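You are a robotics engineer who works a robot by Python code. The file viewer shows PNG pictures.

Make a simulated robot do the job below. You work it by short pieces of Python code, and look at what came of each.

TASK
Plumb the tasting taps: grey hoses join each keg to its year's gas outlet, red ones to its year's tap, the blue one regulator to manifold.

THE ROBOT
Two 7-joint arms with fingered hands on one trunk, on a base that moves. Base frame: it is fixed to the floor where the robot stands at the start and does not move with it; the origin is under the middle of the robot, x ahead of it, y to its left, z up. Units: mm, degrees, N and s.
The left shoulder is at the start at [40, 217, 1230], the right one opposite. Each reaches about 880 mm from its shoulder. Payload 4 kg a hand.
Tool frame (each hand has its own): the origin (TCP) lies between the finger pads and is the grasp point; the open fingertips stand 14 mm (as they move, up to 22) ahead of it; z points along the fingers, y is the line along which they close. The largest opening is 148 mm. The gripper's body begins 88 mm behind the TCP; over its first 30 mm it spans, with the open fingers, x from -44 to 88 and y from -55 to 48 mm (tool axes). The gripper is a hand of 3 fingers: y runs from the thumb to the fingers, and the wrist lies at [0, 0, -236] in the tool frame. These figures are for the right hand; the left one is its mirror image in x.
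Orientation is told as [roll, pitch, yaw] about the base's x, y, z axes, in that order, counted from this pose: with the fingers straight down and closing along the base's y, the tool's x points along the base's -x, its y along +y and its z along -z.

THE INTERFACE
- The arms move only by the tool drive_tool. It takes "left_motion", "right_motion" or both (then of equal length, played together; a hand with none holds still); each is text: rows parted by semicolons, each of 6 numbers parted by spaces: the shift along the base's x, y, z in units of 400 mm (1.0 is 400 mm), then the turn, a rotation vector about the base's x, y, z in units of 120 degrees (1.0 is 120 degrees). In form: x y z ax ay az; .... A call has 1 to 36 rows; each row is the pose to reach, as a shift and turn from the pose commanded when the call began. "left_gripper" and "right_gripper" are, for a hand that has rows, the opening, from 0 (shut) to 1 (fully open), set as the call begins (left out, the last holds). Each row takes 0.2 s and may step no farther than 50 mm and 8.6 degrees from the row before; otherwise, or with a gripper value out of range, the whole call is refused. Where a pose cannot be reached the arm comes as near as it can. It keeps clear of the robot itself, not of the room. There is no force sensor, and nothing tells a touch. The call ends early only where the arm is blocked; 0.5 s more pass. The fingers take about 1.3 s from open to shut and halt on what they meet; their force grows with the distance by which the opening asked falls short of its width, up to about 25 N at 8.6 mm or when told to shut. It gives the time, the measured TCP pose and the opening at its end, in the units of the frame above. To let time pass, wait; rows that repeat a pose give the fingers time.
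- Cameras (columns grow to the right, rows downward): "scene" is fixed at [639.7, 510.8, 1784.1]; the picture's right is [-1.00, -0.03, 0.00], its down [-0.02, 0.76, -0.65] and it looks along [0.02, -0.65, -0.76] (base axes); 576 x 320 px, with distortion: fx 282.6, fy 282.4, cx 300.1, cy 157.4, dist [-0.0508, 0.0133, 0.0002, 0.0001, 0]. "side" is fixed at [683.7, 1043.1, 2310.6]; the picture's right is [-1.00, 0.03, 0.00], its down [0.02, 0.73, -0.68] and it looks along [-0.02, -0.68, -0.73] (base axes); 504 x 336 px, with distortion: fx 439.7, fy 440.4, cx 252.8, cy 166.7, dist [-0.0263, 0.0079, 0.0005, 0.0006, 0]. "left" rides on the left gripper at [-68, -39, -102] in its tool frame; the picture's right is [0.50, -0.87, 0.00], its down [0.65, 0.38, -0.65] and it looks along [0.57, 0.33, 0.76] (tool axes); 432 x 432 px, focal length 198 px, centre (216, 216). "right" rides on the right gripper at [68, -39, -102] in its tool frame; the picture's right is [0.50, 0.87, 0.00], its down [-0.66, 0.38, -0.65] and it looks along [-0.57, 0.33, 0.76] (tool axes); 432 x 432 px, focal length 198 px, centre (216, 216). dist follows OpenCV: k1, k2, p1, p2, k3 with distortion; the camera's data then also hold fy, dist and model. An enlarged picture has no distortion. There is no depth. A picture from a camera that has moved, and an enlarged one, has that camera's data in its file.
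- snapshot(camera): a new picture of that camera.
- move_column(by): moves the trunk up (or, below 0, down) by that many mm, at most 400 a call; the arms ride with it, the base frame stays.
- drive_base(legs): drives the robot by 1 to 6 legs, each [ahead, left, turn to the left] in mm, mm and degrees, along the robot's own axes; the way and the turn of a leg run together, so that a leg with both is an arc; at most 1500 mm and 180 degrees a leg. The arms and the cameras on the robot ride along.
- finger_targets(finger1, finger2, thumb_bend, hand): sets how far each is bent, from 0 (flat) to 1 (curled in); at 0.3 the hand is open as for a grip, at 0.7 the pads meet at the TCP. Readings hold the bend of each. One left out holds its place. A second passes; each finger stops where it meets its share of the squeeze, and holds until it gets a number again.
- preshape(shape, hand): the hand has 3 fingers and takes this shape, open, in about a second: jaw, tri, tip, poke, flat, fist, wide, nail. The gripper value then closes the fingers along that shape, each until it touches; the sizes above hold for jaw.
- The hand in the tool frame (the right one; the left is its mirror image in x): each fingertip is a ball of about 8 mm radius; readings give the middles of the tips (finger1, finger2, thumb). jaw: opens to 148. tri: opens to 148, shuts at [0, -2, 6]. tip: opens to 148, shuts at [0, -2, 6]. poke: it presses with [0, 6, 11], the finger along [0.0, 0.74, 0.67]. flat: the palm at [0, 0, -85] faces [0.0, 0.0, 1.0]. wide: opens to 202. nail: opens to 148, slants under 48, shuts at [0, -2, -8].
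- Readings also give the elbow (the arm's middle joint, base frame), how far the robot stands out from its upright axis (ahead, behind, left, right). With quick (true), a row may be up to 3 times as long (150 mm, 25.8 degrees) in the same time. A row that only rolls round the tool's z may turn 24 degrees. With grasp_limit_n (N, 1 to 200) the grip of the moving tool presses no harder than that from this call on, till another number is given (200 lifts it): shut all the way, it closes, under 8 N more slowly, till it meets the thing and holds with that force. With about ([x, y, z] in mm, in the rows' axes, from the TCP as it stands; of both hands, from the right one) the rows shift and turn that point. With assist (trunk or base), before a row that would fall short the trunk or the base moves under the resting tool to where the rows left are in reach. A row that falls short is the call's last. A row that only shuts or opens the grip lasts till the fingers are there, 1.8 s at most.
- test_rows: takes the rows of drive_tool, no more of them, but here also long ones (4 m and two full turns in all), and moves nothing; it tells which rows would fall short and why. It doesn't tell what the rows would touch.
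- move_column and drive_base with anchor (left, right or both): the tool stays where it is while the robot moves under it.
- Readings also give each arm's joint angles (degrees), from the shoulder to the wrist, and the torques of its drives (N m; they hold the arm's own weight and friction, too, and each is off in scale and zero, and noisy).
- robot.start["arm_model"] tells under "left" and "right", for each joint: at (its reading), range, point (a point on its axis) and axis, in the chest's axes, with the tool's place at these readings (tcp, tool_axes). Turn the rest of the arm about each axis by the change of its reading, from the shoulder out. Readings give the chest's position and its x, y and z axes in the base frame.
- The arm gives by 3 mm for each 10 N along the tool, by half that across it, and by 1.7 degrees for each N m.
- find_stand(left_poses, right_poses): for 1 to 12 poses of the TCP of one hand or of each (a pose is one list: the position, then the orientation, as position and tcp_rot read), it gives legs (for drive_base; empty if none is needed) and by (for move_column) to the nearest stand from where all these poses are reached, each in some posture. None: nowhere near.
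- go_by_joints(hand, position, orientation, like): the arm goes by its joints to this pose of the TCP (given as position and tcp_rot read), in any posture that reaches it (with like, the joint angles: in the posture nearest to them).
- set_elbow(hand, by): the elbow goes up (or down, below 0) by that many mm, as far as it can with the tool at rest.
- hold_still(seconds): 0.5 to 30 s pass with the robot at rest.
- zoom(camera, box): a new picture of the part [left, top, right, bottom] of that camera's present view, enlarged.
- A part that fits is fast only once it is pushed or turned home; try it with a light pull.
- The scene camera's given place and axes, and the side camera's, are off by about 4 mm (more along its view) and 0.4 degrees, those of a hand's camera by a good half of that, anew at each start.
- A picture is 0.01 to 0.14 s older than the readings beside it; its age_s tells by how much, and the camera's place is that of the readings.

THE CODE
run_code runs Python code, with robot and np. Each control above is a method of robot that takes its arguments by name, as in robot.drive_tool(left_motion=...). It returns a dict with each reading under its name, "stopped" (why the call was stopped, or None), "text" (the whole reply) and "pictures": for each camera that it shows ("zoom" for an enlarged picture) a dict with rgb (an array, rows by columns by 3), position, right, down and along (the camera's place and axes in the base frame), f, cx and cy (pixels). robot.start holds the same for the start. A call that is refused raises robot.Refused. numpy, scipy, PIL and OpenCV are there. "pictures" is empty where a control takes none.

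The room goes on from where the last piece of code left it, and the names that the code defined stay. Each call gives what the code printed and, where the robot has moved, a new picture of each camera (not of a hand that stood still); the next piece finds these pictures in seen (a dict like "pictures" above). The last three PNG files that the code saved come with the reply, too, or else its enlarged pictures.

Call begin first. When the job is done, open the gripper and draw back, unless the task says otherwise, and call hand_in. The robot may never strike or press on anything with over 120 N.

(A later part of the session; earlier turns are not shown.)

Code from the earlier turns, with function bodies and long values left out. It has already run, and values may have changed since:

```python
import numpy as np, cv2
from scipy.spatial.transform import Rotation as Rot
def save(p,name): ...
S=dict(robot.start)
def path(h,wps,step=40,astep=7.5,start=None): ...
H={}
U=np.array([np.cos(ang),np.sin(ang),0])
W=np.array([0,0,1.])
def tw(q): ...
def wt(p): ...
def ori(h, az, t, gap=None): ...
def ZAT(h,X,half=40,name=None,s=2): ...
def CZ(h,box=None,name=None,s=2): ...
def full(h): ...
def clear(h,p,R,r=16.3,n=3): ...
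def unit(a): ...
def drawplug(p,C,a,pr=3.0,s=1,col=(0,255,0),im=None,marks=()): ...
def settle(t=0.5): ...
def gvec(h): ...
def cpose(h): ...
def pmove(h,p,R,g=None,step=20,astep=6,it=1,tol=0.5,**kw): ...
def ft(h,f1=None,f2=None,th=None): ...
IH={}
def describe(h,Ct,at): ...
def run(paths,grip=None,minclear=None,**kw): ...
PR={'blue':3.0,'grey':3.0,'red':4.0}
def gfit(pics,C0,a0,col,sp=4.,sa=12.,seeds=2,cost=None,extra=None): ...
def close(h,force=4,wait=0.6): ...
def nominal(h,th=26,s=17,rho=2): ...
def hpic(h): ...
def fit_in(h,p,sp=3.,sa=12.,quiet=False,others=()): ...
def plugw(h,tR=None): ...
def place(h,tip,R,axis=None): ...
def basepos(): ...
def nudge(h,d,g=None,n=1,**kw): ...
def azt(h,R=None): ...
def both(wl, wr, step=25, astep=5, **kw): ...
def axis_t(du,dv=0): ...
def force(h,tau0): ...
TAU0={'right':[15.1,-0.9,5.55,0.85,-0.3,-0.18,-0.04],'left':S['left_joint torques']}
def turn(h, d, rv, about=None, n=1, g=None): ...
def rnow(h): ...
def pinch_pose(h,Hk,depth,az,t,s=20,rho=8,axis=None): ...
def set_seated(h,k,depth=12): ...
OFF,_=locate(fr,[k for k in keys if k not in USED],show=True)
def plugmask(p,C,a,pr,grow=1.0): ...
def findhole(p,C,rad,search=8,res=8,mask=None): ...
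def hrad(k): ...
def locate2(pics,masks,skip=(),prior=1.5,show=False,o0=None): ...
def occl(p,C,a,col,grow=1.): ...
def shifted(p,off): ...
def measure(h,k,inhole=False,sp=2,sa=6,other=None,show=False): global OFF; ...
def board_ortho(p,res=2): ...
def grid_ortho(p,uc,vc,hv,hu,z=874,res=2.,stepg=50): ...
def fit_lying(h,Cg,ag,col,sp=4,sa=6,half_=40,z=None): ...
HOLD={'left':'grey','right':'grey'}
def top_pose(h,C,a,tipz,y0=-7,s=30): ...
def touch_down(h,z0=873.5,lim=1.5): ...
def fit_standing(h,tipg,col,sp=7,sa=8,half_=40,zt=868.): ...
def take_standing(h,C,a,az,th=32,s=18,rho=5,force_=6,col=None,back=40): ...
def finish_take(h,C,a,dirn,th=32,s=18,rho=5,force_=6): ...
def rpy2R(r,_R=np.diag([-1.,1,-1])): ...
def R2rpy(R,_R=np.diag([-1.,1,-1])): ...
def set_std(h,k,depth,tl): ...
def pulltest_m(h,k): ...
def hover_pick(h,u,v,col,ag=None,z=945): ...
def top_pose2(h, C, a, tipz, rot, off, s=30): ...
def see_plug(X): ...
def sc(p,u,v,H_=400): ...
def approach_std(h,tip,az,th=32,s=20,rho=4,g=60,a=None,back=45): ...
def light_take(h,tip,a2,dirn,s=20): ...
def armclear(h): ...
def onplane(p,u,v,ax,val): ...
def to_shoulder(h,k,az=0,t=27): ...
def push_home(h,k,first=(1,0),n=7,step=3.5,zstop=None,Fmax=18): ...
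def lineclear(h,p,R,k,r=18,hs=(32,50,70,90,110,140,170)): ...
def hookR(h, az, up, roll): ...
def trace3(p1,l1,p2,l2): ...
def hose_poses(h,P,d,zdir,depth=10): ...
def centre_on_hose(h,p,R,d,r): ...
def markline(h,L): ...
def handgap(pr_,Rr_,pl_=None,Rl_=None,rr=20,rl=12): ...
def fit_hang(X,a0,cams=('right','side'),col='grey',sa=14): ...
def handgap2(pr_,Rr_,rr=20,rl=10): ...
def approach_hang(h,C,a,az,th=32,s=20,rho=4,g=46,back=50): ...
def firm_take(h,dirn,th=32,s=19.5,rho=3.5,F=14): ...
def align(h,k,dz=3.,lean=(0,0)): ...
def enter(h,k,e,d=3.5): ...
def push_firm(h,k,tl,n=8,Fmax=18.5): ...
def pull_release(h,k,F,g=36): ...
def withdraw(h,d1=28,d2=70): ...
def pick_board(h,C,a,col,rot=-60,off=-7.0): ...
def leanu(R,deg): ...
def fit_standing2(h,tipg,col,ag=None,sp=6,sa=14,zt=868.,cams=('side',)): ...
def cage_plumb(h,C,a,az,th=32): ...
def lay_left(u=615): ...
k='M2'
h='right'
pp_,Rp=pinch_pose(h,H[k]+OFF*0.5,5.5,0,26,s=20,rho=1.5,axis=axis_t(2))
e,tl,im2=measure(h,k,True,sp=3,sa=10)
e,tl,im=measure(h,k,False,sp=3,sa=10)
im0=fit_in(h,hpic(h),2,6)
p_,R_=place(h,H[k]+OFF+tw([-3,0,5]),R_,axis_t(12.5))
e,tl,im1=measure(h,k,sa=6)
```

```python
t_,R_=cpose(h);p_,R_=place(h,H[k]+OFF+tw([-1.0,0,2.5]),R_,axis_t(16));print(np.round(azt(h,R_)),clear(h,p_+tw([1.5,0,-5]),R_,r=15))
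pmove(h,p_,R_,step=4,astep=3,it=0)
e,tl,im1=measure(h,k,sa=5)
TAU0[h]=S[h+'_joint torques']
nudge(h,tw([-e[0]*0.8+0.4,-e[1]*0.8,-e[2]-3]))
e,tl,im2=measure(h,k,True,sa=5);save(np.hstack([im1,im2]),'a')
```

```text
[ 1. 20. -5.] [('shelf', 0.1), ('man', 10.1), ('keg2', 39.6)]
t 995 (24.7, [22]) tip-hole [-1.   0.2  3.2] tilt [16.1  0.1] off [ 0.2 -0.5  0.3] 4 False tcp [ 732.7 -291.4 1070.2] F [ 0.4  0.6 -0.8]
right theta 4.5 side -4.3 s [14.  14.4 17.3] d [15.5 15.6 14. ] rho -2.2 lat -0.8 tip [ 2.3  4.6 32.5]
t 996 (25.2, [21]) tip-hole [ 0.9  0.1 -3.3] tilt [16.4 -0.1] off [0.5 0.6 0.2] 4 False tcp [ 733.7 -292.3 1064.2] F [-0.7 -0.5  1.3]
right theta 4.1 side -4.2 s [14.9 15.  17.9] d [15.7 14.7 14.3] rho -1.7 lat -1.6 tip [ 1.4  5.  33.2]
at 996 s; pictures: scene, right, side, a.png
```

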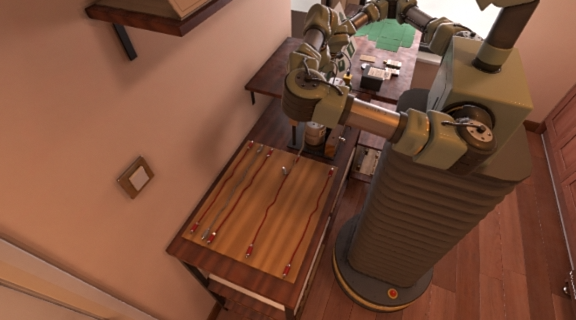

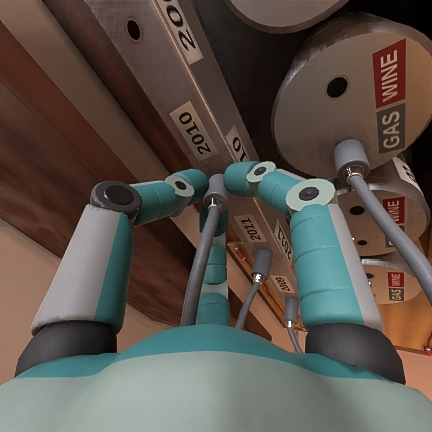

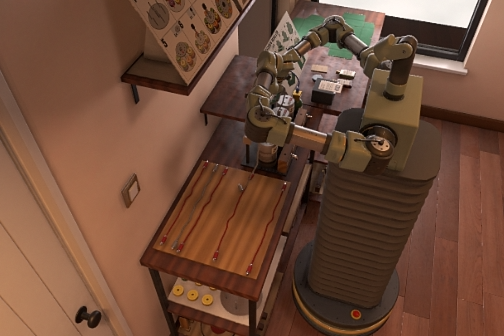

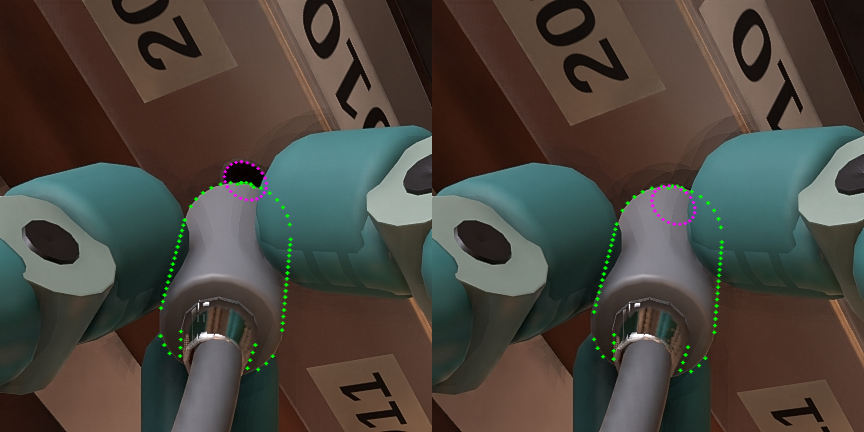

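```python
ft(h,None,.645,.645)
ft(h,.67,.64,.64)
IH[h]=nominal(h,10,15,1);e,tl,im1=measure(h,k,True,sp=3,sa=10)
pp_,Rp=pinch_pose(h,H[k]+OFF*0.5,3.5,0,28,s=19.5,rho=4,axis=axis_t(1));print(wt(pp_),wt(cpose(h)[0]),clear(h,pp_,Rp,r=18))
print(pmove(h,pp_,Rp,step=2,astep=2,it=0))
set_std(h,k,3.5,[2,0]);e,tl,im2=measure(h,k,True,sp=3,sa=10);save(np.hstack([im1,im2]),'a')
```

```text
None [0.66, 0.64, 0.64] r [15.5 18.4 17. ] [[14.0, 6.7, 5.9], [-15.7, 9.5, 6.1], [0.2, -17.0, 5.0]]
None [0.67, 0.64, 0.64] r [13.8 18.4 19.3] [[12.0, 6.9, 6.0], [-15.7, 9.5, 6.1], [-0.3, -19.3, 6.3]]
t 999 (38.3, [36]) tip-hole [ 0.1  0.2 -1.9] tilt [7.1 2.1] off [0.6 0.5 0.2] 5 False tcp [ 733.8 -292.3 1064. ] F [-0.2 -0.3  0. ]
right theta 13.4 side -6.4 s [10.7 14.  17.7] d [15.6 16.8 18.5] rho 2.2 lat -0.6 tip [ 1.5  5.  31.4]
[ 734.56919937 -291.07736419 1066.49714538] [ 734.37125481 -291.83887086 1064.19891561] [('shelf', 2.4), ('man', 9.3), ('keg2', 38.0)]
(np.float64(2.2080983031639785), np.float64(0.29695697771265245), None)
t 1001 (35.0, [35]) tip-hole [ 0.   0.1 -1.9] tilt [-0.8  4. ] off [2.2 0.2 0.6] 5 False tcp [ 734.1 -292.2 1066. ] F [-0.8 -0.4  1. ]
right theta 28.9 side -4.2 s [ 9.4 18.6 21.3] d [16.4 17.6 15.8] rho 5.3 lat 1.2 tip [ 7.5  5.6 32.4]
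at 1001 s; pictures: scene, right, side, a.png
```

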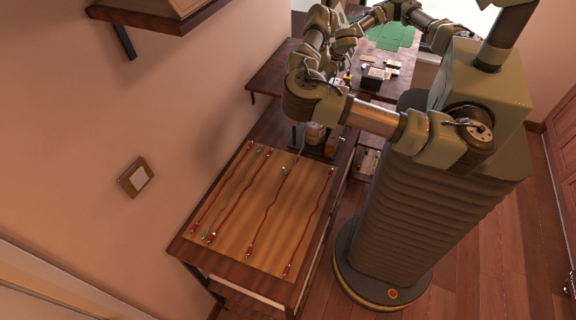

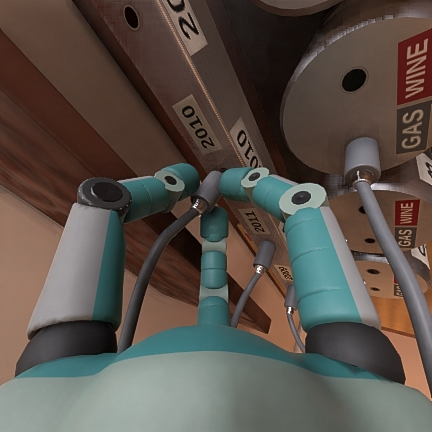

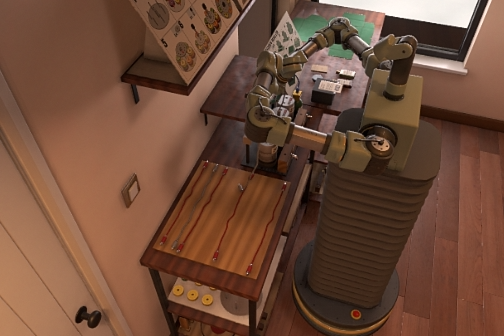

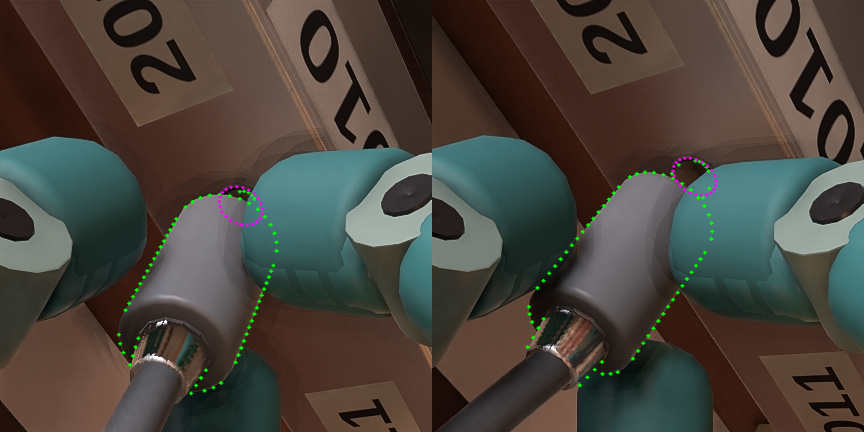

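```python
nudge(h,tw([0.5,0.3,0.5]))
ft(h,.668,.66,.66);ft(h,.668,.675,.675)
IH[h]=nominal(h,27,17,3);e,tl,im1=measure(h,k,True,sp=3,sa=8)
TAU0[h]=S[h+'_joint torques']
nudge(h,tw([0.3*tl[0],0.3*tl[1],-3.5]))
e,tl,im2=measure(h,k,True,sp=2,sa=6)
nudge(h,tw([0.3*tl[0],0.3*tl[1],-2.5]))
e,tl,im3=measure(h,k,True,sp=2,sa=6);save(np.hstack([im1,im2,im3]),'a');print(clear(h,*cpose(h),r=15))
```

```text
None [0.66, 0.66, 0.65] r [15.  15.4 16.6] [[12.7, 7.9, 6.2], [-13.9, 6.6, 5.9], [-0.5, -16.6, 5.8]]
None [0.66, 0.66, 0.66] r [15.  16.1 17.9] [[12.7, 7.9, 6.2], [-14.4, 7.2, 7.2], [0.1, -17.9, 7.8]]
t 1005 (20.7, [15]) tip-hole [-0.1 -0.1 -2.1] tilt [-3.6 -1.5] off [2.2 0.2 0.6] 5 False tcp [ 734.6 -292.6 1066.2] F [-0.7 -0.6  1.2]
right theta 31.7 side 1.2 s [ 7.7 19.7 18.5] d [18.  11.7 17.9] rho 6.3 lat -2.1 tip [ 8.   6.3 32.4]
t 1006 (20.4, [11]) tip-hole [ 0.1 -0.  -2.3] tilt [ 1.9 -0.4] off [-0.9 -0.8 -1.5] 4 False tcp [ 733.4 -292.3 1063.7] F [0.3 0.2 3.2]
right theta 26.2 side 0.1 s [ 6.8 15.7 16.4] d [18.7 13.6 13.5] rho 4.6 lat -1.2 tip [ 6.1  4.9 31. ]
t 1007 (18.5, [16]) tip-hole [ 0.2  0.1 -2. ] tilt [5.2 3.2] off [ 1.3 -0.1 -0.2] 5 False tcp [ 733.9 -292.7 1060.8] F [-0.7 -0.1  2.7]
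right theta 22.8 side -3.5 s [ 4.8 13.1 14.3] d [17.5 12.7 14. ] rho 2.8 lat -0.2 tip [ 4.8  4.7 28. ]
[('shelf', 3.7), ('man', 4.8), ('keg2', 34.4)]
at 1008 s; pictures: scene, right, side, a.png
```

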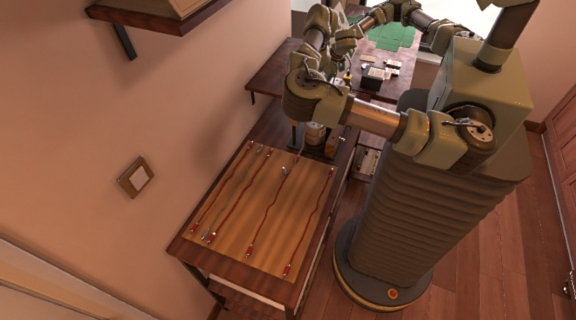

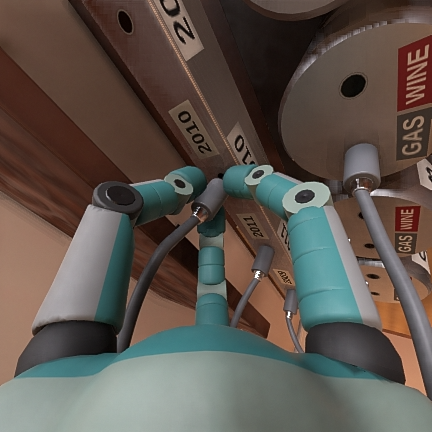

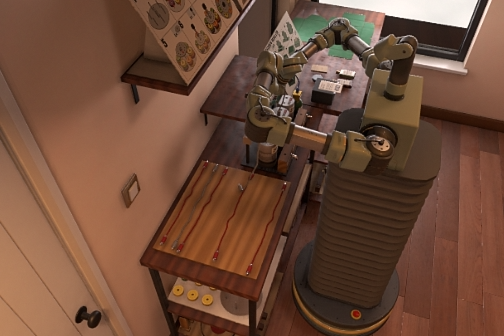

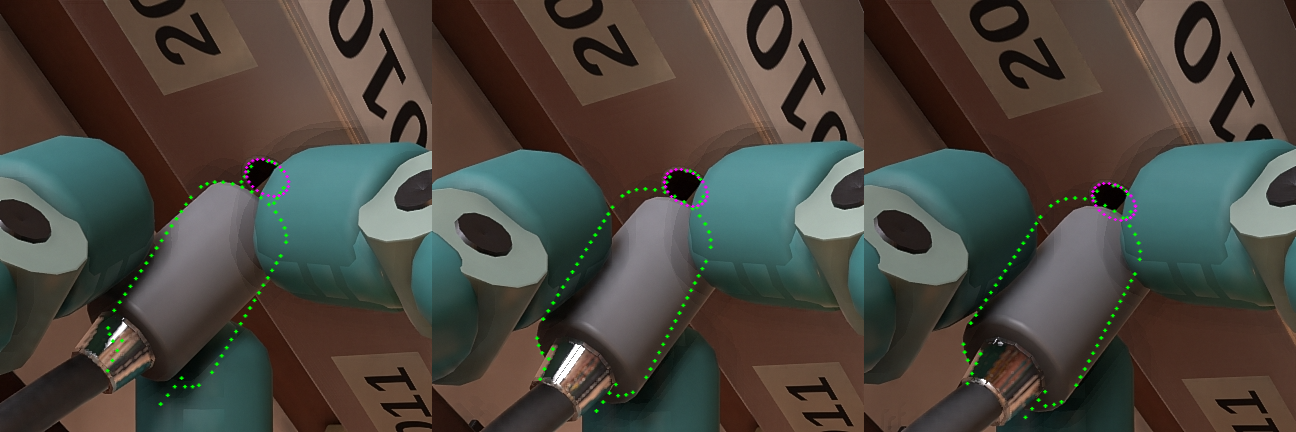

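```python
def refit(h,guesses,col=None):
    p=hpic(h);t,R=p['tcp'];best=None;col=col or HOLD[h];g=gvec(h);m=np.cross([0,0,1],g)
    for th,side,s in guesses:
        a=unit(np.array([0,0,1.])*np.cos(np.radians(th))-g*np.sin(np.radians(th))+m*np.tan(np.radians(side)));Ct=np.array([0,0,6.])+3*g+s*a
        C,aa,n=gfit([p],t+R@Ct,R@a,col,3,10)
        if best is None or n[0]>best[0]:best=(n[0],C,aa,n)
    IH[h]=(R.T@(best[1]-t),R.T@best[2]);print(best[3],end=' ');describe(h,*IH[h]);return drawplug(p,best[1],best[2],PR[col])
im=refit(h,[(25,-20,10),(25,0,10),(15,-20,12),(35,-15,8)]);save(im,'a');print([wt(x).round(2) for x in plugw(h,cpose(h))],wt(H[k]+OFF),S['right_fingertips'])
```

```text
(32.5, [24]) right theta 26.2 side -7.7 s [ 2.2 10.9 13.9] d [15.1 13.1 15. ] rho 0.5 lat -0.9 tip [ 5.7  7.7 24.9]
[array([ 739.13, -289.26, 1034.5 ]), array([ 0.03,  0.13, -0.99])] [ 742.41281696 -291.4115433  1034.76556326] [[14.0, 8.0, 5.9], [-12.6, 6.6, 6.0], [0.2, -15.1, 6.3]]
at 1008 s; pictures: a.png
```

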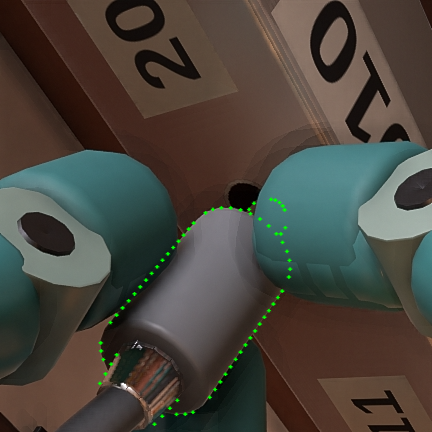

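```python
nudge(h,[0,0,6]);im0=fit_in(h,hpic(h),2,6)
t_,R_=cpose(h);p_,R_=place(h,H[k]+OFF*0.7+tw([-1,0,3]),R_,axis_t(1.5,1));print(np.round(azt(h,R_)),clear(h,p_+tw([1,0,-8]),R_,r=15))
pmove(h,p_,R_,step=4,astep=3,it=0)
e,tl,im1=measure(h,k,sa=5);save(np.hstack([im0,im1]),'a')
```

```text
(32.4, [28]) right theta 25.6 side -8.8 s [ 2.9 11.8 14. ] d [15.  14.4 15.3] rho 0.3 lat -0.9 tip [ 5.6  8.1 25.3]
[ 4. 27. -9.] [('shelf', 0.5), ('man', 1.2), ('keg2', 31.9)]
t 1010 (32.8, [31]) tip-hole [ 2.  -0.6  3.3] tilt [ 5.2 -0. ] off [ 1.1 -0.1  1. ] 5 False tcp [ 737.5 -292.1 1065. ] F [-0.1 -0.1 -0.2]
right theta 22.1 side -7.7 s [ 3.9 11.7 13.7] d [14.7 14.2 15. ] rho 0.9 lat -1.0 tip [ 4.3  7.  26. ]
at 1011 s; pictures: scene, right, side, a.png
```

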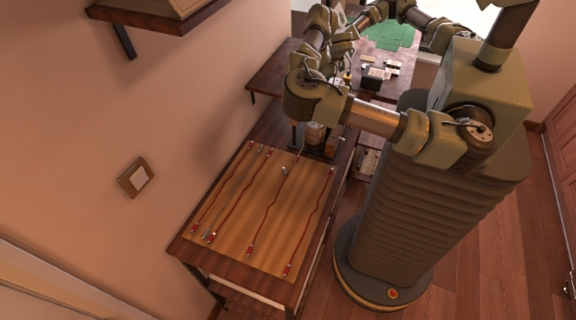

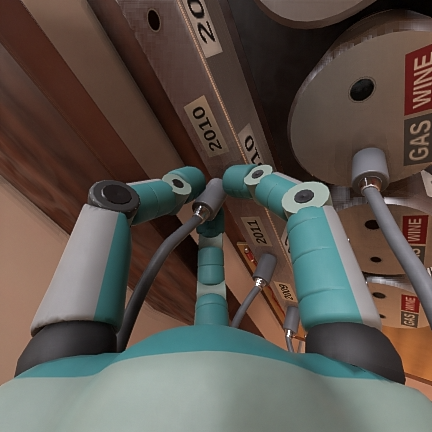

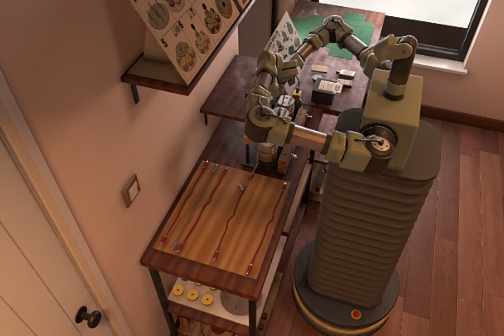

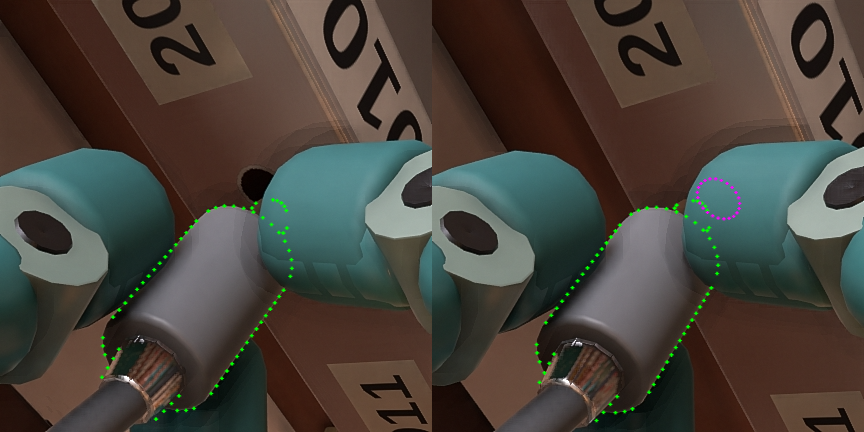

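```python
X=H[k]+W*10
ps=[ZAT('left',X,36,None,s=1),ZAT('side',X,18,None,s=1),ZAT('right',X,24,None,s=1)]
save(np.hstack([cv2.resize(p['rgb'],(p['rgb'].shape[1]*400//p['rgb'].shape[0],400)) for p in ps]),'a')
for i in range(3):e,tl,im1=measure(h,k,sa=5)
```

```text
t 1010 (33.0, [31]) tip-hole [ 2.  -0.6  3.4] tilt [5.4 0.1] off [ 1.1 -0.1  1. ] 5 False tcp [ 737.5 -292.1 1065. ] F [-0.1 -0.1 -0.2]
right theta 21.8 side -7.8 s [ 3.9 11.6 13.6] d [14.6 14.3 15. ] rho 0.9 lat -0.9 tip [ 4.2  6.9 26. ]
t 1010 (32.8, [32]) tip-hole [ 2.  -0.5  3.4] tilt [5.3 0.1] off [ 1.1 -0.1  1. ] 5 False tcp [ 737.5 -292.1 1065. ] F [-0.1 -0.1 -0.2]
right theta 22.0 side -7.8 s [ 3.9 11.7 13.7] d [14.6 14.3 15. ] rho 0.9 lat -0.9 tip [ 4.3  7.  26. ]
t 1010 (33.0, [31]) tip-hole [ 2.  -0.6  3.4] tilt [5.4 0. ] off [ 1.1 -0.1  1. ] 5 False tcp [ 737.5 -292.1 1065. ] F [-0.1 -0.1 -0.2]
right theta 21.8 side -7.8 s [ 3.9 11.6 13.6] d [14.6 14.3 15. ] rho 0.8 lat -0.9 tip [ 4.3  6.9 26. ]
at 1011 s; pictures: a.png
```

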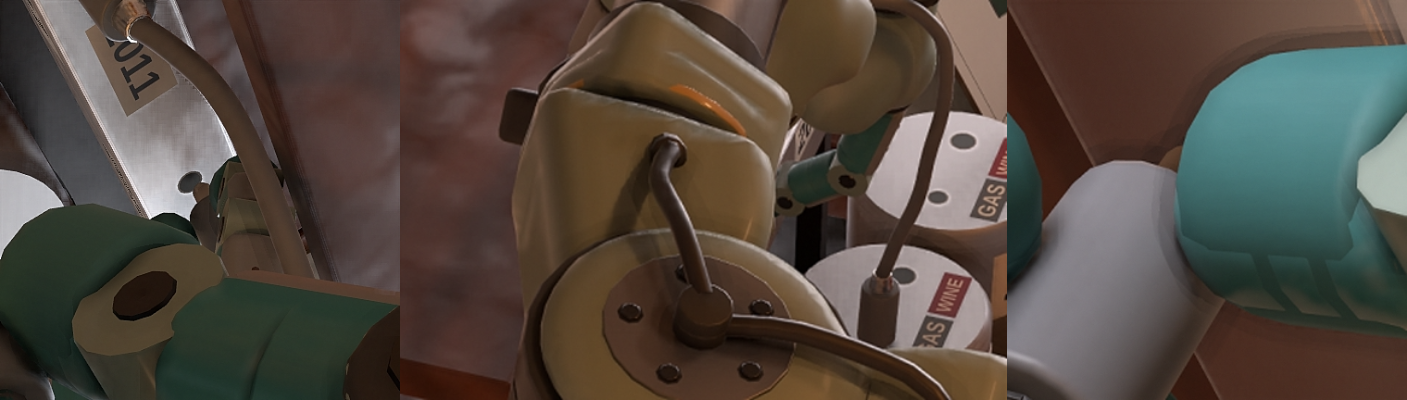

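```python
nudge(h,tw([-2.0,0.4,-1]));TAU0[h]=S[h+'_joint torques'];im0=ZAT('left',H[k]+W*5,18,None,s=1)['rgb']
nudge(h,tw([0.3,0,-6]),n=2)
e,tl,im1=measure(h,k,True,sa=5);save(np.hstack([im0,im1,ZAT('left',H[k]+W*5,18,None,s=1)['rgb']]),'a')
```

```text
t 1012 (33.6, [31]) tip-hole [ 0.2  0.1 -2. ] tilt [6. 1.] off [-0.  -0.2 -0.4] 3 False tcp [ 736.  -291.7 1059.2] F [-0.5 -0.6  0.7]
right theta 21.3 side -8.7 s [ 4.3 10.9 13.3] d [14.8 14.7 15.1] rho 0.3 lat -0.9 tip [ 4.2  7.2 25.4]
at 1012 s; pictures: scene, right, side, a.png
```

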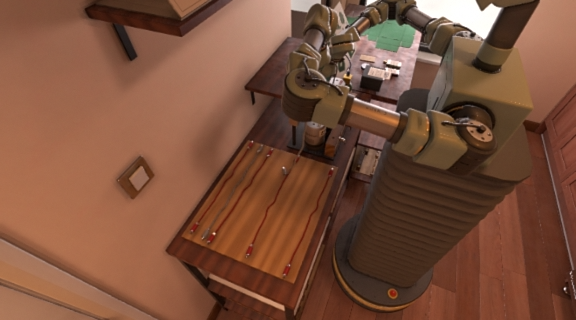

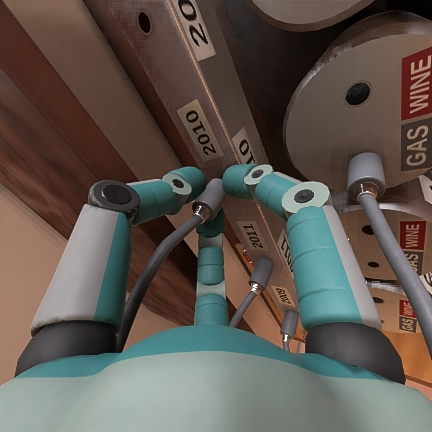

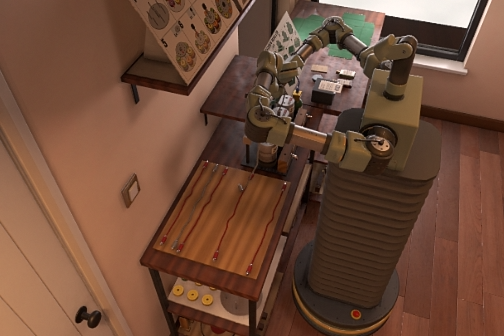

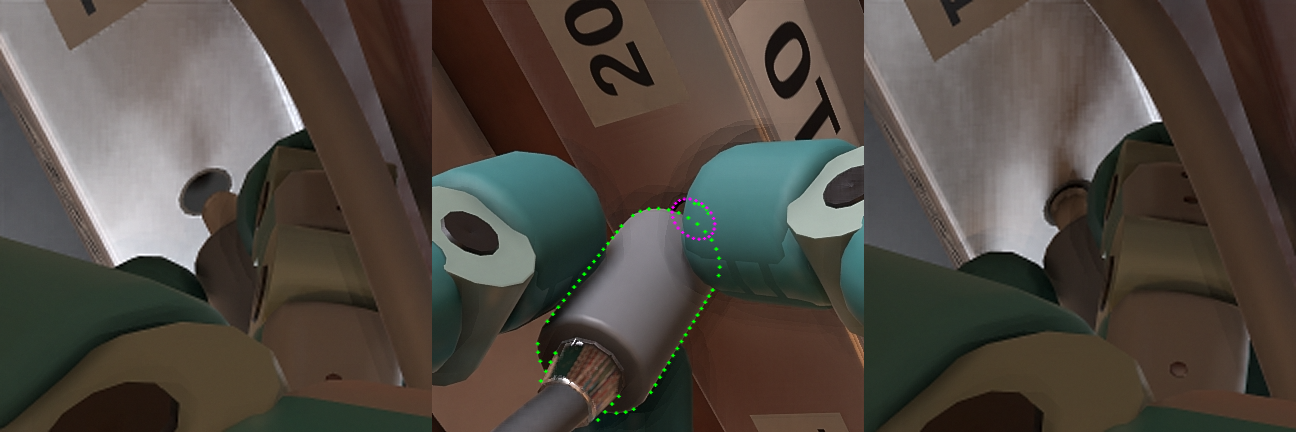

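```python
nudge(h,tw([1.0,0.3,-3]));e,tl,im1=measure(h,k,True,sa=5)
nudge(h,tw([0.5,0,-3]));e,tl,im2=measure(h,k,True,sa=5)
save(np.hstack([im1,im2,ZAT('left',H[k]+W*5,18,None,s=1)['rgb']]),'a');print(clear(h,*cpose(h),r=15))
```

```text
t 1013 (33.7, [31]) tip-hole [ 0.2  0.2 -3. ] tilt [6.4 0.6] off [ 0.3  0.9 -0. ] 3 False tcp [ 736.8 -291.4 1055.9] F [-0.5 -1.1  2. ]
right theta 21.0 side -8.3 s [ 1.1  9.2 10.6] d [14.3 15.  14.1] rho -0.3 lat -0.8 tip [ 4.2  6.4 23.1]
t 1014 (34.2, [32]) tip-hole [ 0.2  0.2 -3. ] tilt [5.9 0.5] off [0.4 0.7 1.3] 2 False tcp [ 736.9 -290.9 1054.3] F [-2.2 -0.2  3.5]
right theta 21.3 side -8.2 s [ 0.3  8.3 10.1] d [14.1 14.4 14.6] rho -0.2 lat -0.3 tip [ 4.   5.5 21.7]
[('man', -0.1), ('shelf', 1.8), ('keg2', 30.3)]
at 1014 s; pictures: scene, right, side, a.png
```

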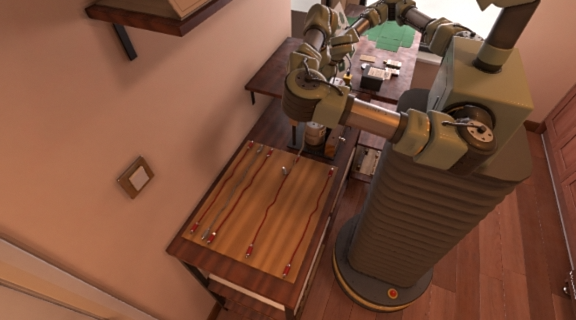

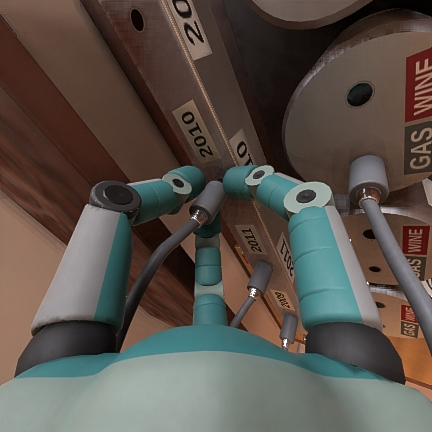

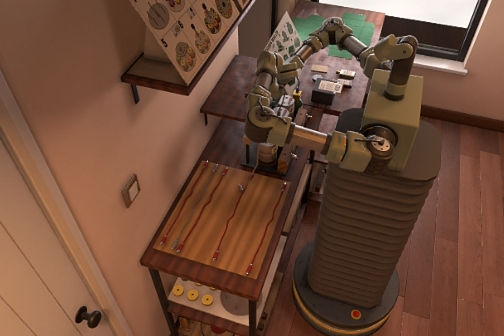

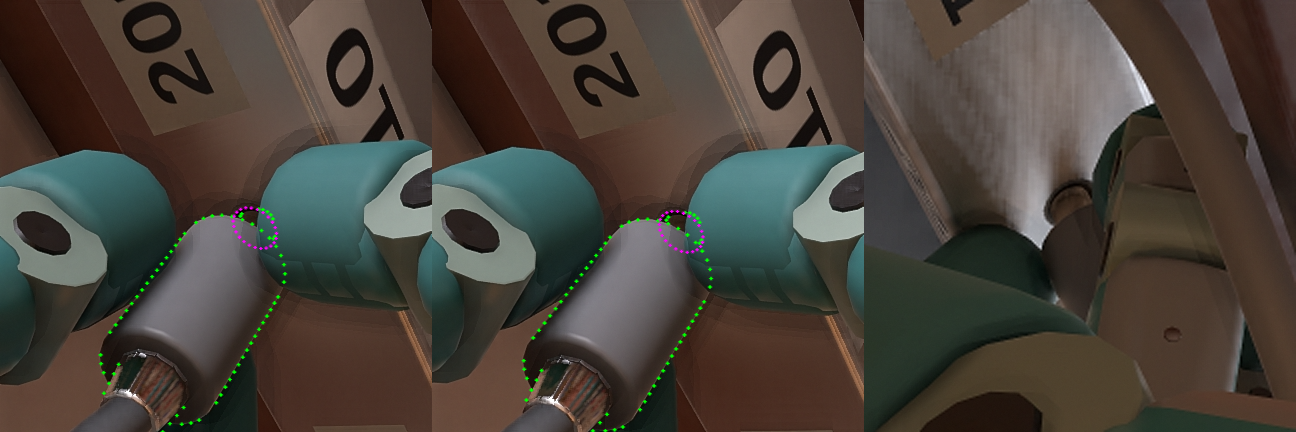

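```python
nudge(h,[0,0,2])
ft(h,.65,.645,.645)
e,tl,im1=measure(h,k,True,sp=2,sa=8)
pp_,Rp=pinch_pose(h,H[k]+OFF*0.5,3,0,26,s=21,rho=3.5,axis=axis_t(*(tl*0.5)));print(wt(pp_),wt(cpose(h)[0]),clear(h,pp_,Rp,r=17))
print(pmove(h,pp_,Rp,step=2.5,astep=2,it=0))
set_std(h,k,3,tl*0.5);e,tl,im2=measure(h,k,True,sp=3,sa=10);save(np.hstack([im1,im2,ZAT('left',H[k]+W*5,18,None,s=1)['rgb']]),'a')
```

```text
None [0.66, 0.64, 0.64] r [16.1 19.6 18.6] [[13.4, 8.9, 5.1], [-19.1, 4.4, 6.0], [-0.1, -18.6, 5.4]]
t 1016 (32.4, [38]) tip-hole [-0.3  0.2 -2.5] tilt [-7.5  4.7] off [-1.   0.9  0.9] 2 False tcp [ 737.9 -291.  1054.8] F [ 1.6 -0.1 -1. ]
right theta 35.0 side -12.2 s [-3.6 10.1 14. ] d [16.  18.1 14.6] rho 2.9 lat 1.1 tip [ 5.1  6.3 21. ]
[ 736.80020793 -292.08758853 1069.2010143 ] [ 736.80557889 -290.07288175 1055.74134061] [('shelf', -0.2), ('man', 12.9), ('keg2', 42.3)]
(np.float64(1.2907840291820358), np.float64(0.569404332718643), None)
t 1018 (17.0, [16]) tip-hole [-0.1 -0.1 -2.2] tilt [-4.5 -1. ] off [-0.1  0.3  0.3] 5 False tcp [ 736.  -292.9 1068.4] F [-3.3 -0.6 -1.7]
right theta 30.5 side 0.7 s [10.  25.1 22.2] d [19.3 14.  17.5] rho 5.5 lat -2.1 tip [ 8.8  6.9 34.2]
at 1019 s; pictures: scene, right, side, a.png
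```

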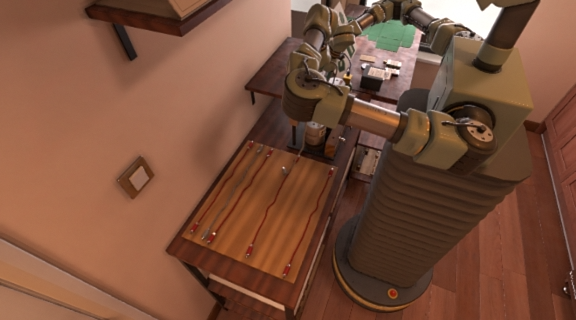

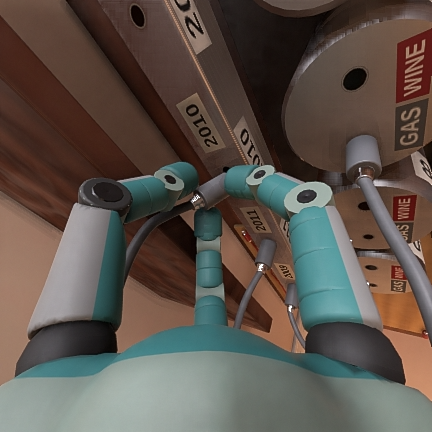

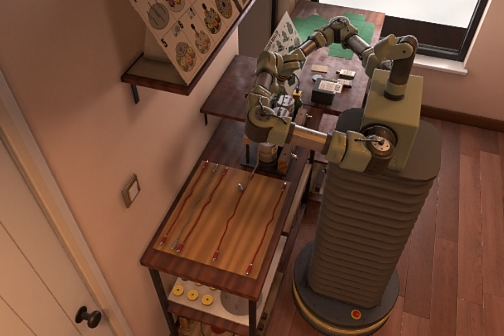

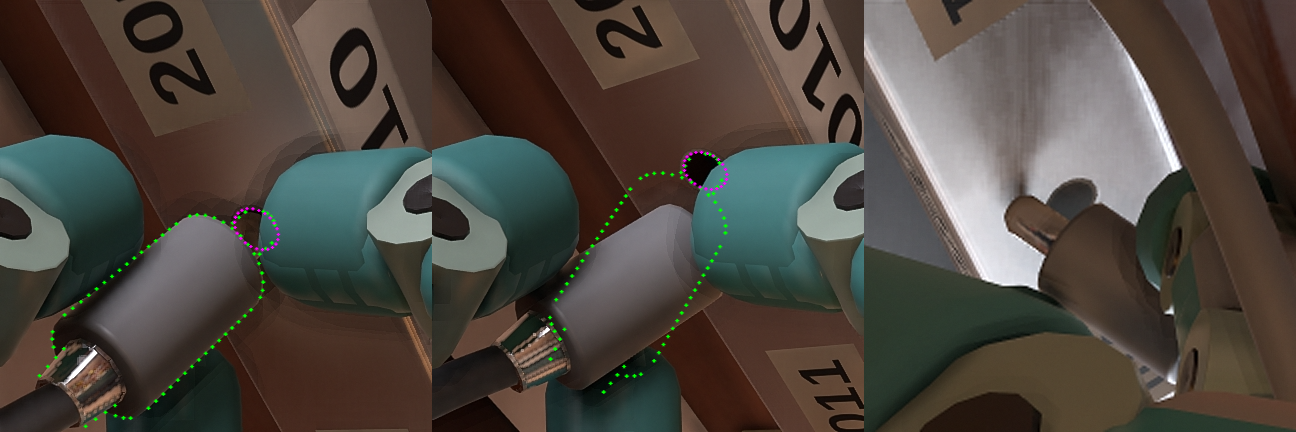

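```python
im=refit(h,[(45,-20,18),(45,-10,18),(35,-25,18),(55,-15,18)]);save(im,'a');print([wt(x).round(2) for x in plugw(h,cpose(h))],wt(H[k]),S['right_fingertips'])
CZ('side',[230,30,340,140],'b',s=1.2);save(full('left'),'c')
```

```text
(31.1, [33]) right theta 49.4 side -14.9 s [ 5.4 23.7 27.6] d [16.  16.5 13.4] rho 6.9 lat 1.0 tip [11.9 16.  27.5]
[array([ 731.54, -284.85, 1035.98]), array([-0.39,  0.25, -0.89])] [ 741.1032385  -291.31203358 1034.96154037] [[14.4, 7.8, 5.5], [-19.2, 5.0, 6.1], [-0.6, -17.8, 6.3]]
at 1019 s; pictures: a.png, b.png, c.png
```

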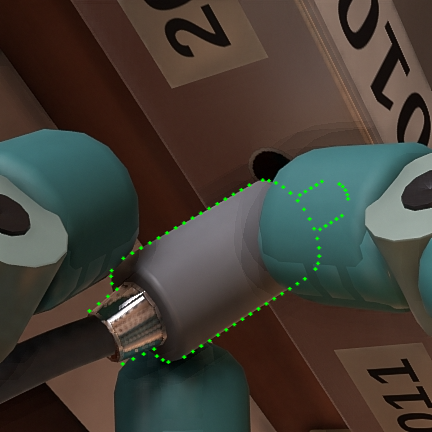

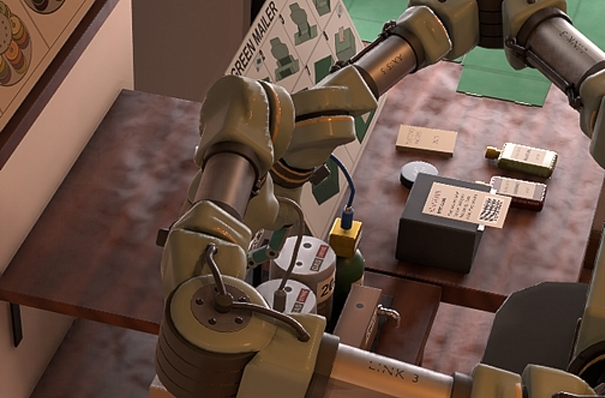

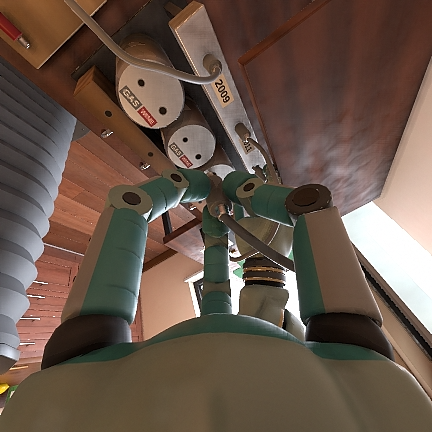

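```python
nudge(h,[0,0,-2])
run({'left':path('left',[(tw([680,-85,1235]),ori('left',-80,20))],6,3)});settle(0.5)
im1=refit(h,[(45,-15,20),(30,-10,18),(25,0,18)]);print([wt(x).round(2) for x in plugw(h,cpose(h))])
save(np.hstack([im1,full('right')['rgb']]),'a')
```

```text
(33.1, [34]) right theta 46.9 side -14.9 s [ 5.  22.4 27.4] d [16.1 16.4 15.2] rho 5.9 lat 0.4 tip [10.7 15.4 27.4]
[array([ 734.81, -285.18, 1035.74]), array([-0.34,  0.25, -0.91])]
at 1022 s; pictures: scene, left, side, a.png
```

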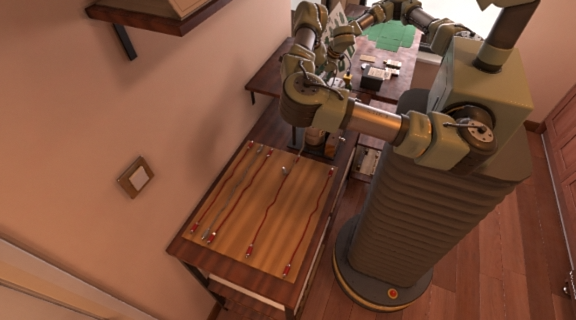

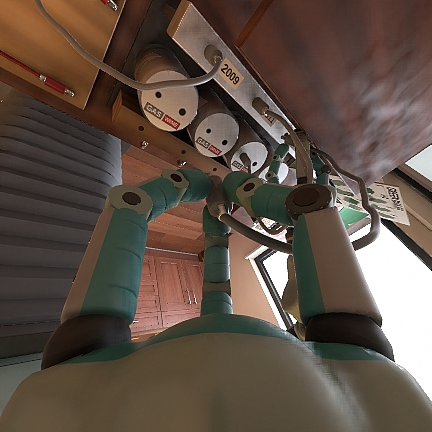

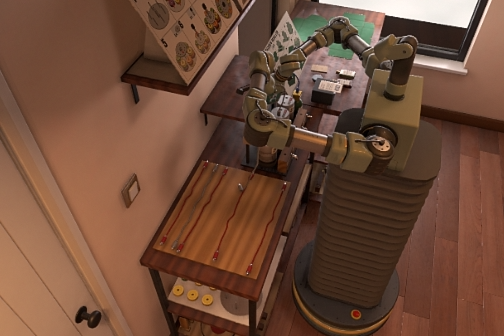

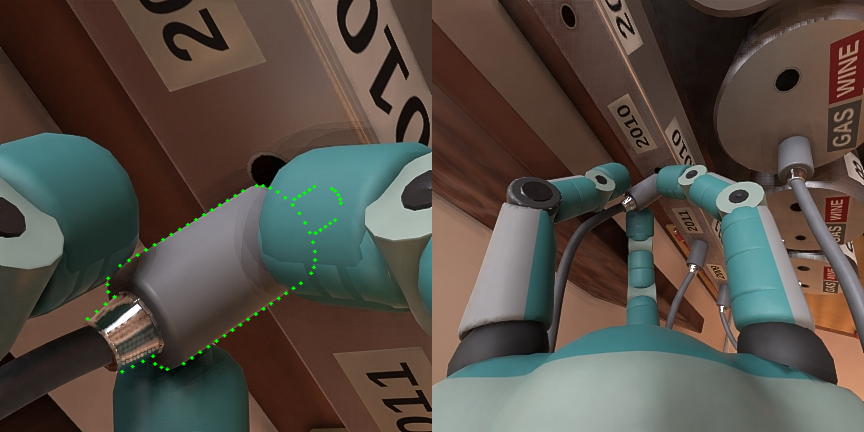

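```python
t_,R_=cpose(h);Cw,aw_=t_+R_@IH[h][0],R_@IH[h][1]
Rn=leanu(Rot.from_rotvec(np.radians(11)*U).as_matrix()@R_,2);pn=t_+tw([-0.5,-1.2,-2.2]);print(np.round(azt(h,Rn)),clear(h,pn,Rn,r=18))
pmove(h,pn,Rn,step=2,astep=2.5,it=0)
t_,R_=cpose(h);IH[h]=(R_.T@(Cw-t_),R_.T@aw_);im1=fit_in(h,hpic(h),3,10);save(im1,'a');print([wt(x).round(2) for x in plugw(h)],S['right_fingertips'])
```

```text
[-5. 28. 12.] [('shelf', -0.0), ('man', 8.5), ('keg2', 38.0)]
(39.1, [42]) right theta 45.0 side -0.9 s [ 2.9 22.7 20.8] d [16.7 15.5 17.2] rho 8.3 lat -0.5 tip [11.5  7.8 28.2]
[array([ 738.6 , -288.35, 1035.04]), array([-0.29,  0.19, -0.94])] [[13.1, 7.6, 5.9], [-19.6, 6.4, 6.4], [-0.2, -19.4, 5.9]]
at 1024 s; pictures: scene, right, side, a.png
```

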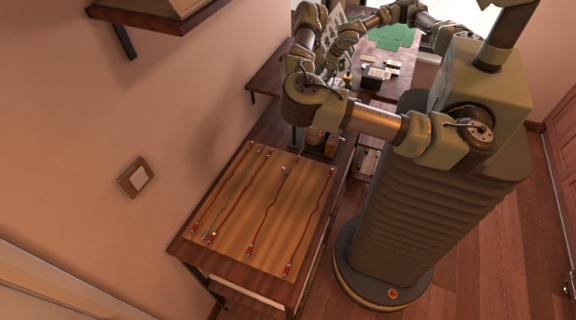

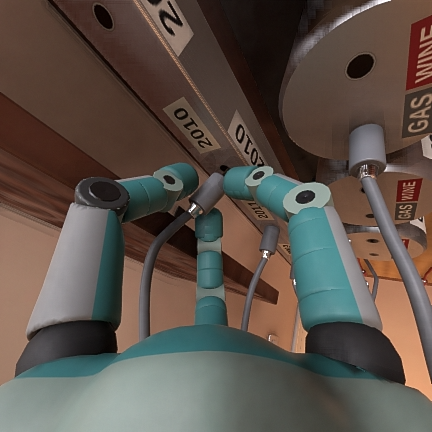

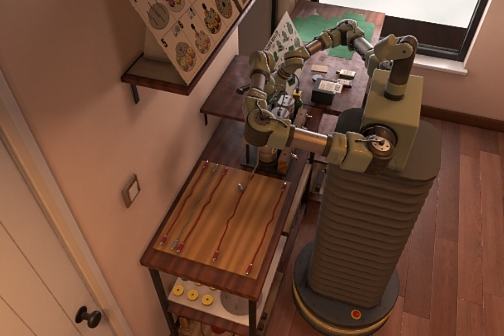

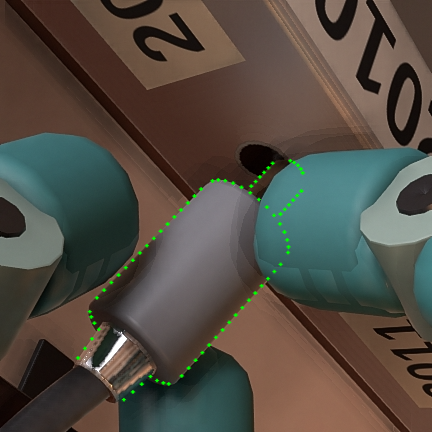

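```python
nudge(h,[0,0,0],grasp_limit_n=12)
ft(h,None,.665,.665);ft(h,None,.685,.68)
im1=fit_in(h,hpic(h),3,10)
nudge(h,tw([-3,0,4]))
im2=fit_in(h,hpic(h),3,10);save(np.hstack([im1,im2]),'a');print([wt(x).round(2) for x in plugw(h)],S['right_fingertips'])
```

```text
None [0.66, 0.65, 0.66] r [15.8 17.4 15.2] [[13.9, 7.5, 6.5], [-16.0, 6.9, 6.4], [-0.6, -15.2, 6.7]]
None [0.66, 0.63, 0.69] r [15.8 20.2  8.3] [[13.9, 7.5, 6.5], [-14.4, 14.1, 8.9], [-0.4, -8.3, 6.3]]
(22.7, [16]) right theta 42.9 side 3.7 s [ 3.1 17.1 16.6] d [16.3 13.6 13. ] rho 5.5 lat -6.1 tip [11.  11.1 28.2]
(25.4, [15]) right theta 45.5 side 4.4 s [ 3.1 17.7 17.1] d [15.3 13.5 12.9] rho 5.2 lat -6.0 tip [12.7 11.5 27.5]
[array([ 731.76, -284.94, 1036.73]), array([-0.3 ,  0.1 , -0.95])] [[13.9, 7.5, 6.5], [-13.7, 14.3, 8.5], [-0.4, -8.3, 6.3]]
at 1030 s; pictures: scene, right, side, a.png
```

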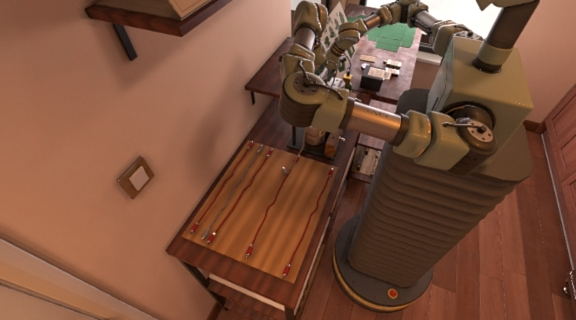

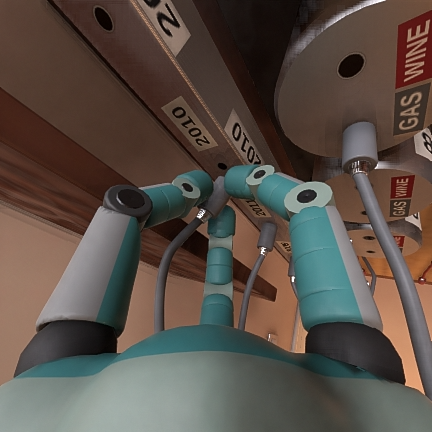

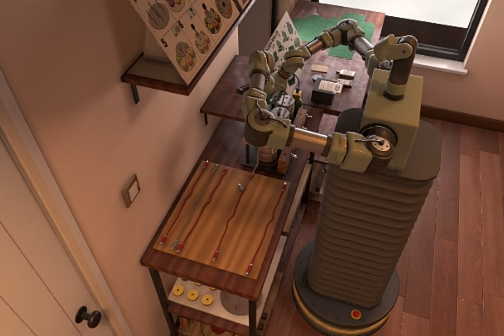

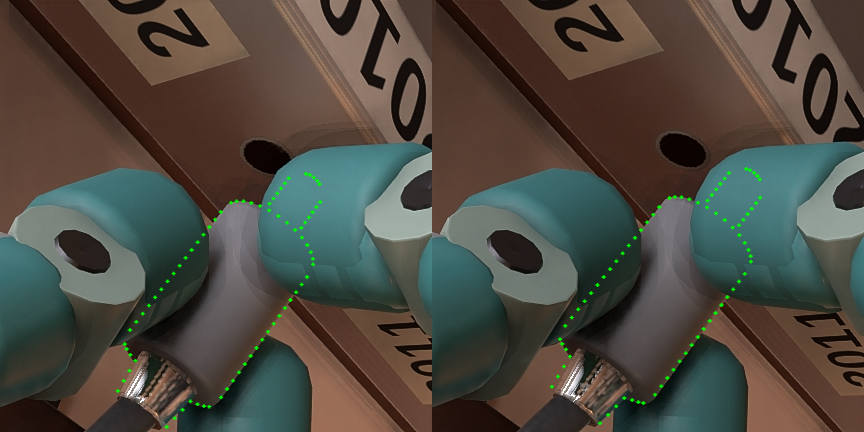

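```python
close(h,8,0.5);im1=refit(h,[(40,0,18),(28,0,18),(15,0,18)])
print([wt(x).round(2) for x in plugw(h)]);save(im1,'a')
```

```text
gap 5.2 [[11.2, 5.5, 6.3], [-14.2, 12.2, 7.7], [-0.1, -11.0, 7.0]]
(20.8, [13]) right theta 38.3 side -2.3 s [ 6.1 15.8 17.1] d [13.8 14.7 12.7] rho 4.5 lat -3.2 tip [ 9.3 10.4 28.5]
[array([ 735.44, -284.24, 1037.75]), array([-0.18,  0.23, -0.96])]
at 1034 s; pictures: scene, side, a.png
```

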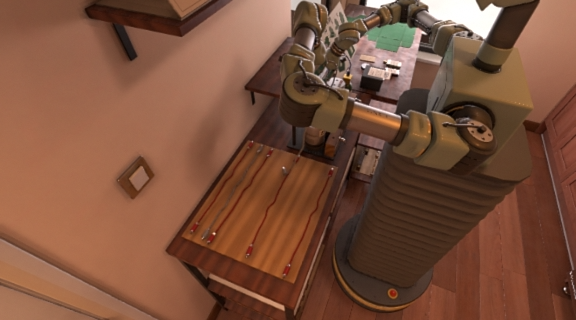

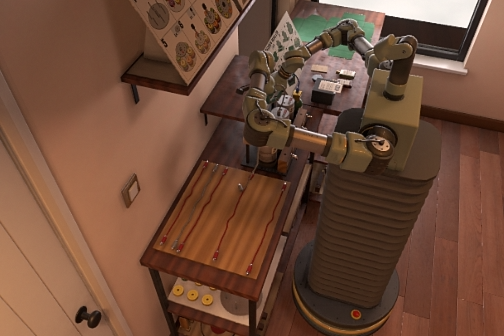

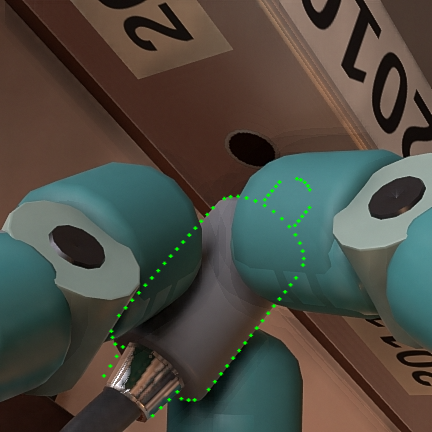

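```python
close(h,15,0.5)
run({'left':path('left',[(tw([685,-100,1220]),ori('left',-58,20))],8,4)});settle(0.5)
im1=refit(h,[(35,0,17),(25,0,18)])
tip,aw_=plugw(h,cpose(h));pl=ZAT('left',tip,22,None,s=1)
save(np.hstack([im1,drawplug(pl,tip-12*aw_,aw_,PR['grey']),pl['rgb']]),'a');print(wt(tip).round(1),wt(aw_).round(2))
```

```text
gap 4.6 [[11.8, 4.6, 5.9], [-12.8, 11.8, 7.3], [0.3, -9.6, 7.0]]
(19.8, [12]) right theta 40.9 side 0.4 s [ 5.3 16.4 15.7] d [13.7 12.4 12.6] rho 6.4 lat -4.2 tip [ 9.3 10.  28.5]
[ 735.9 -285.7 1037.9] [-0.22  0.18 -0.96]
at 1041 s; pictures: scene, left, side, a.png
```

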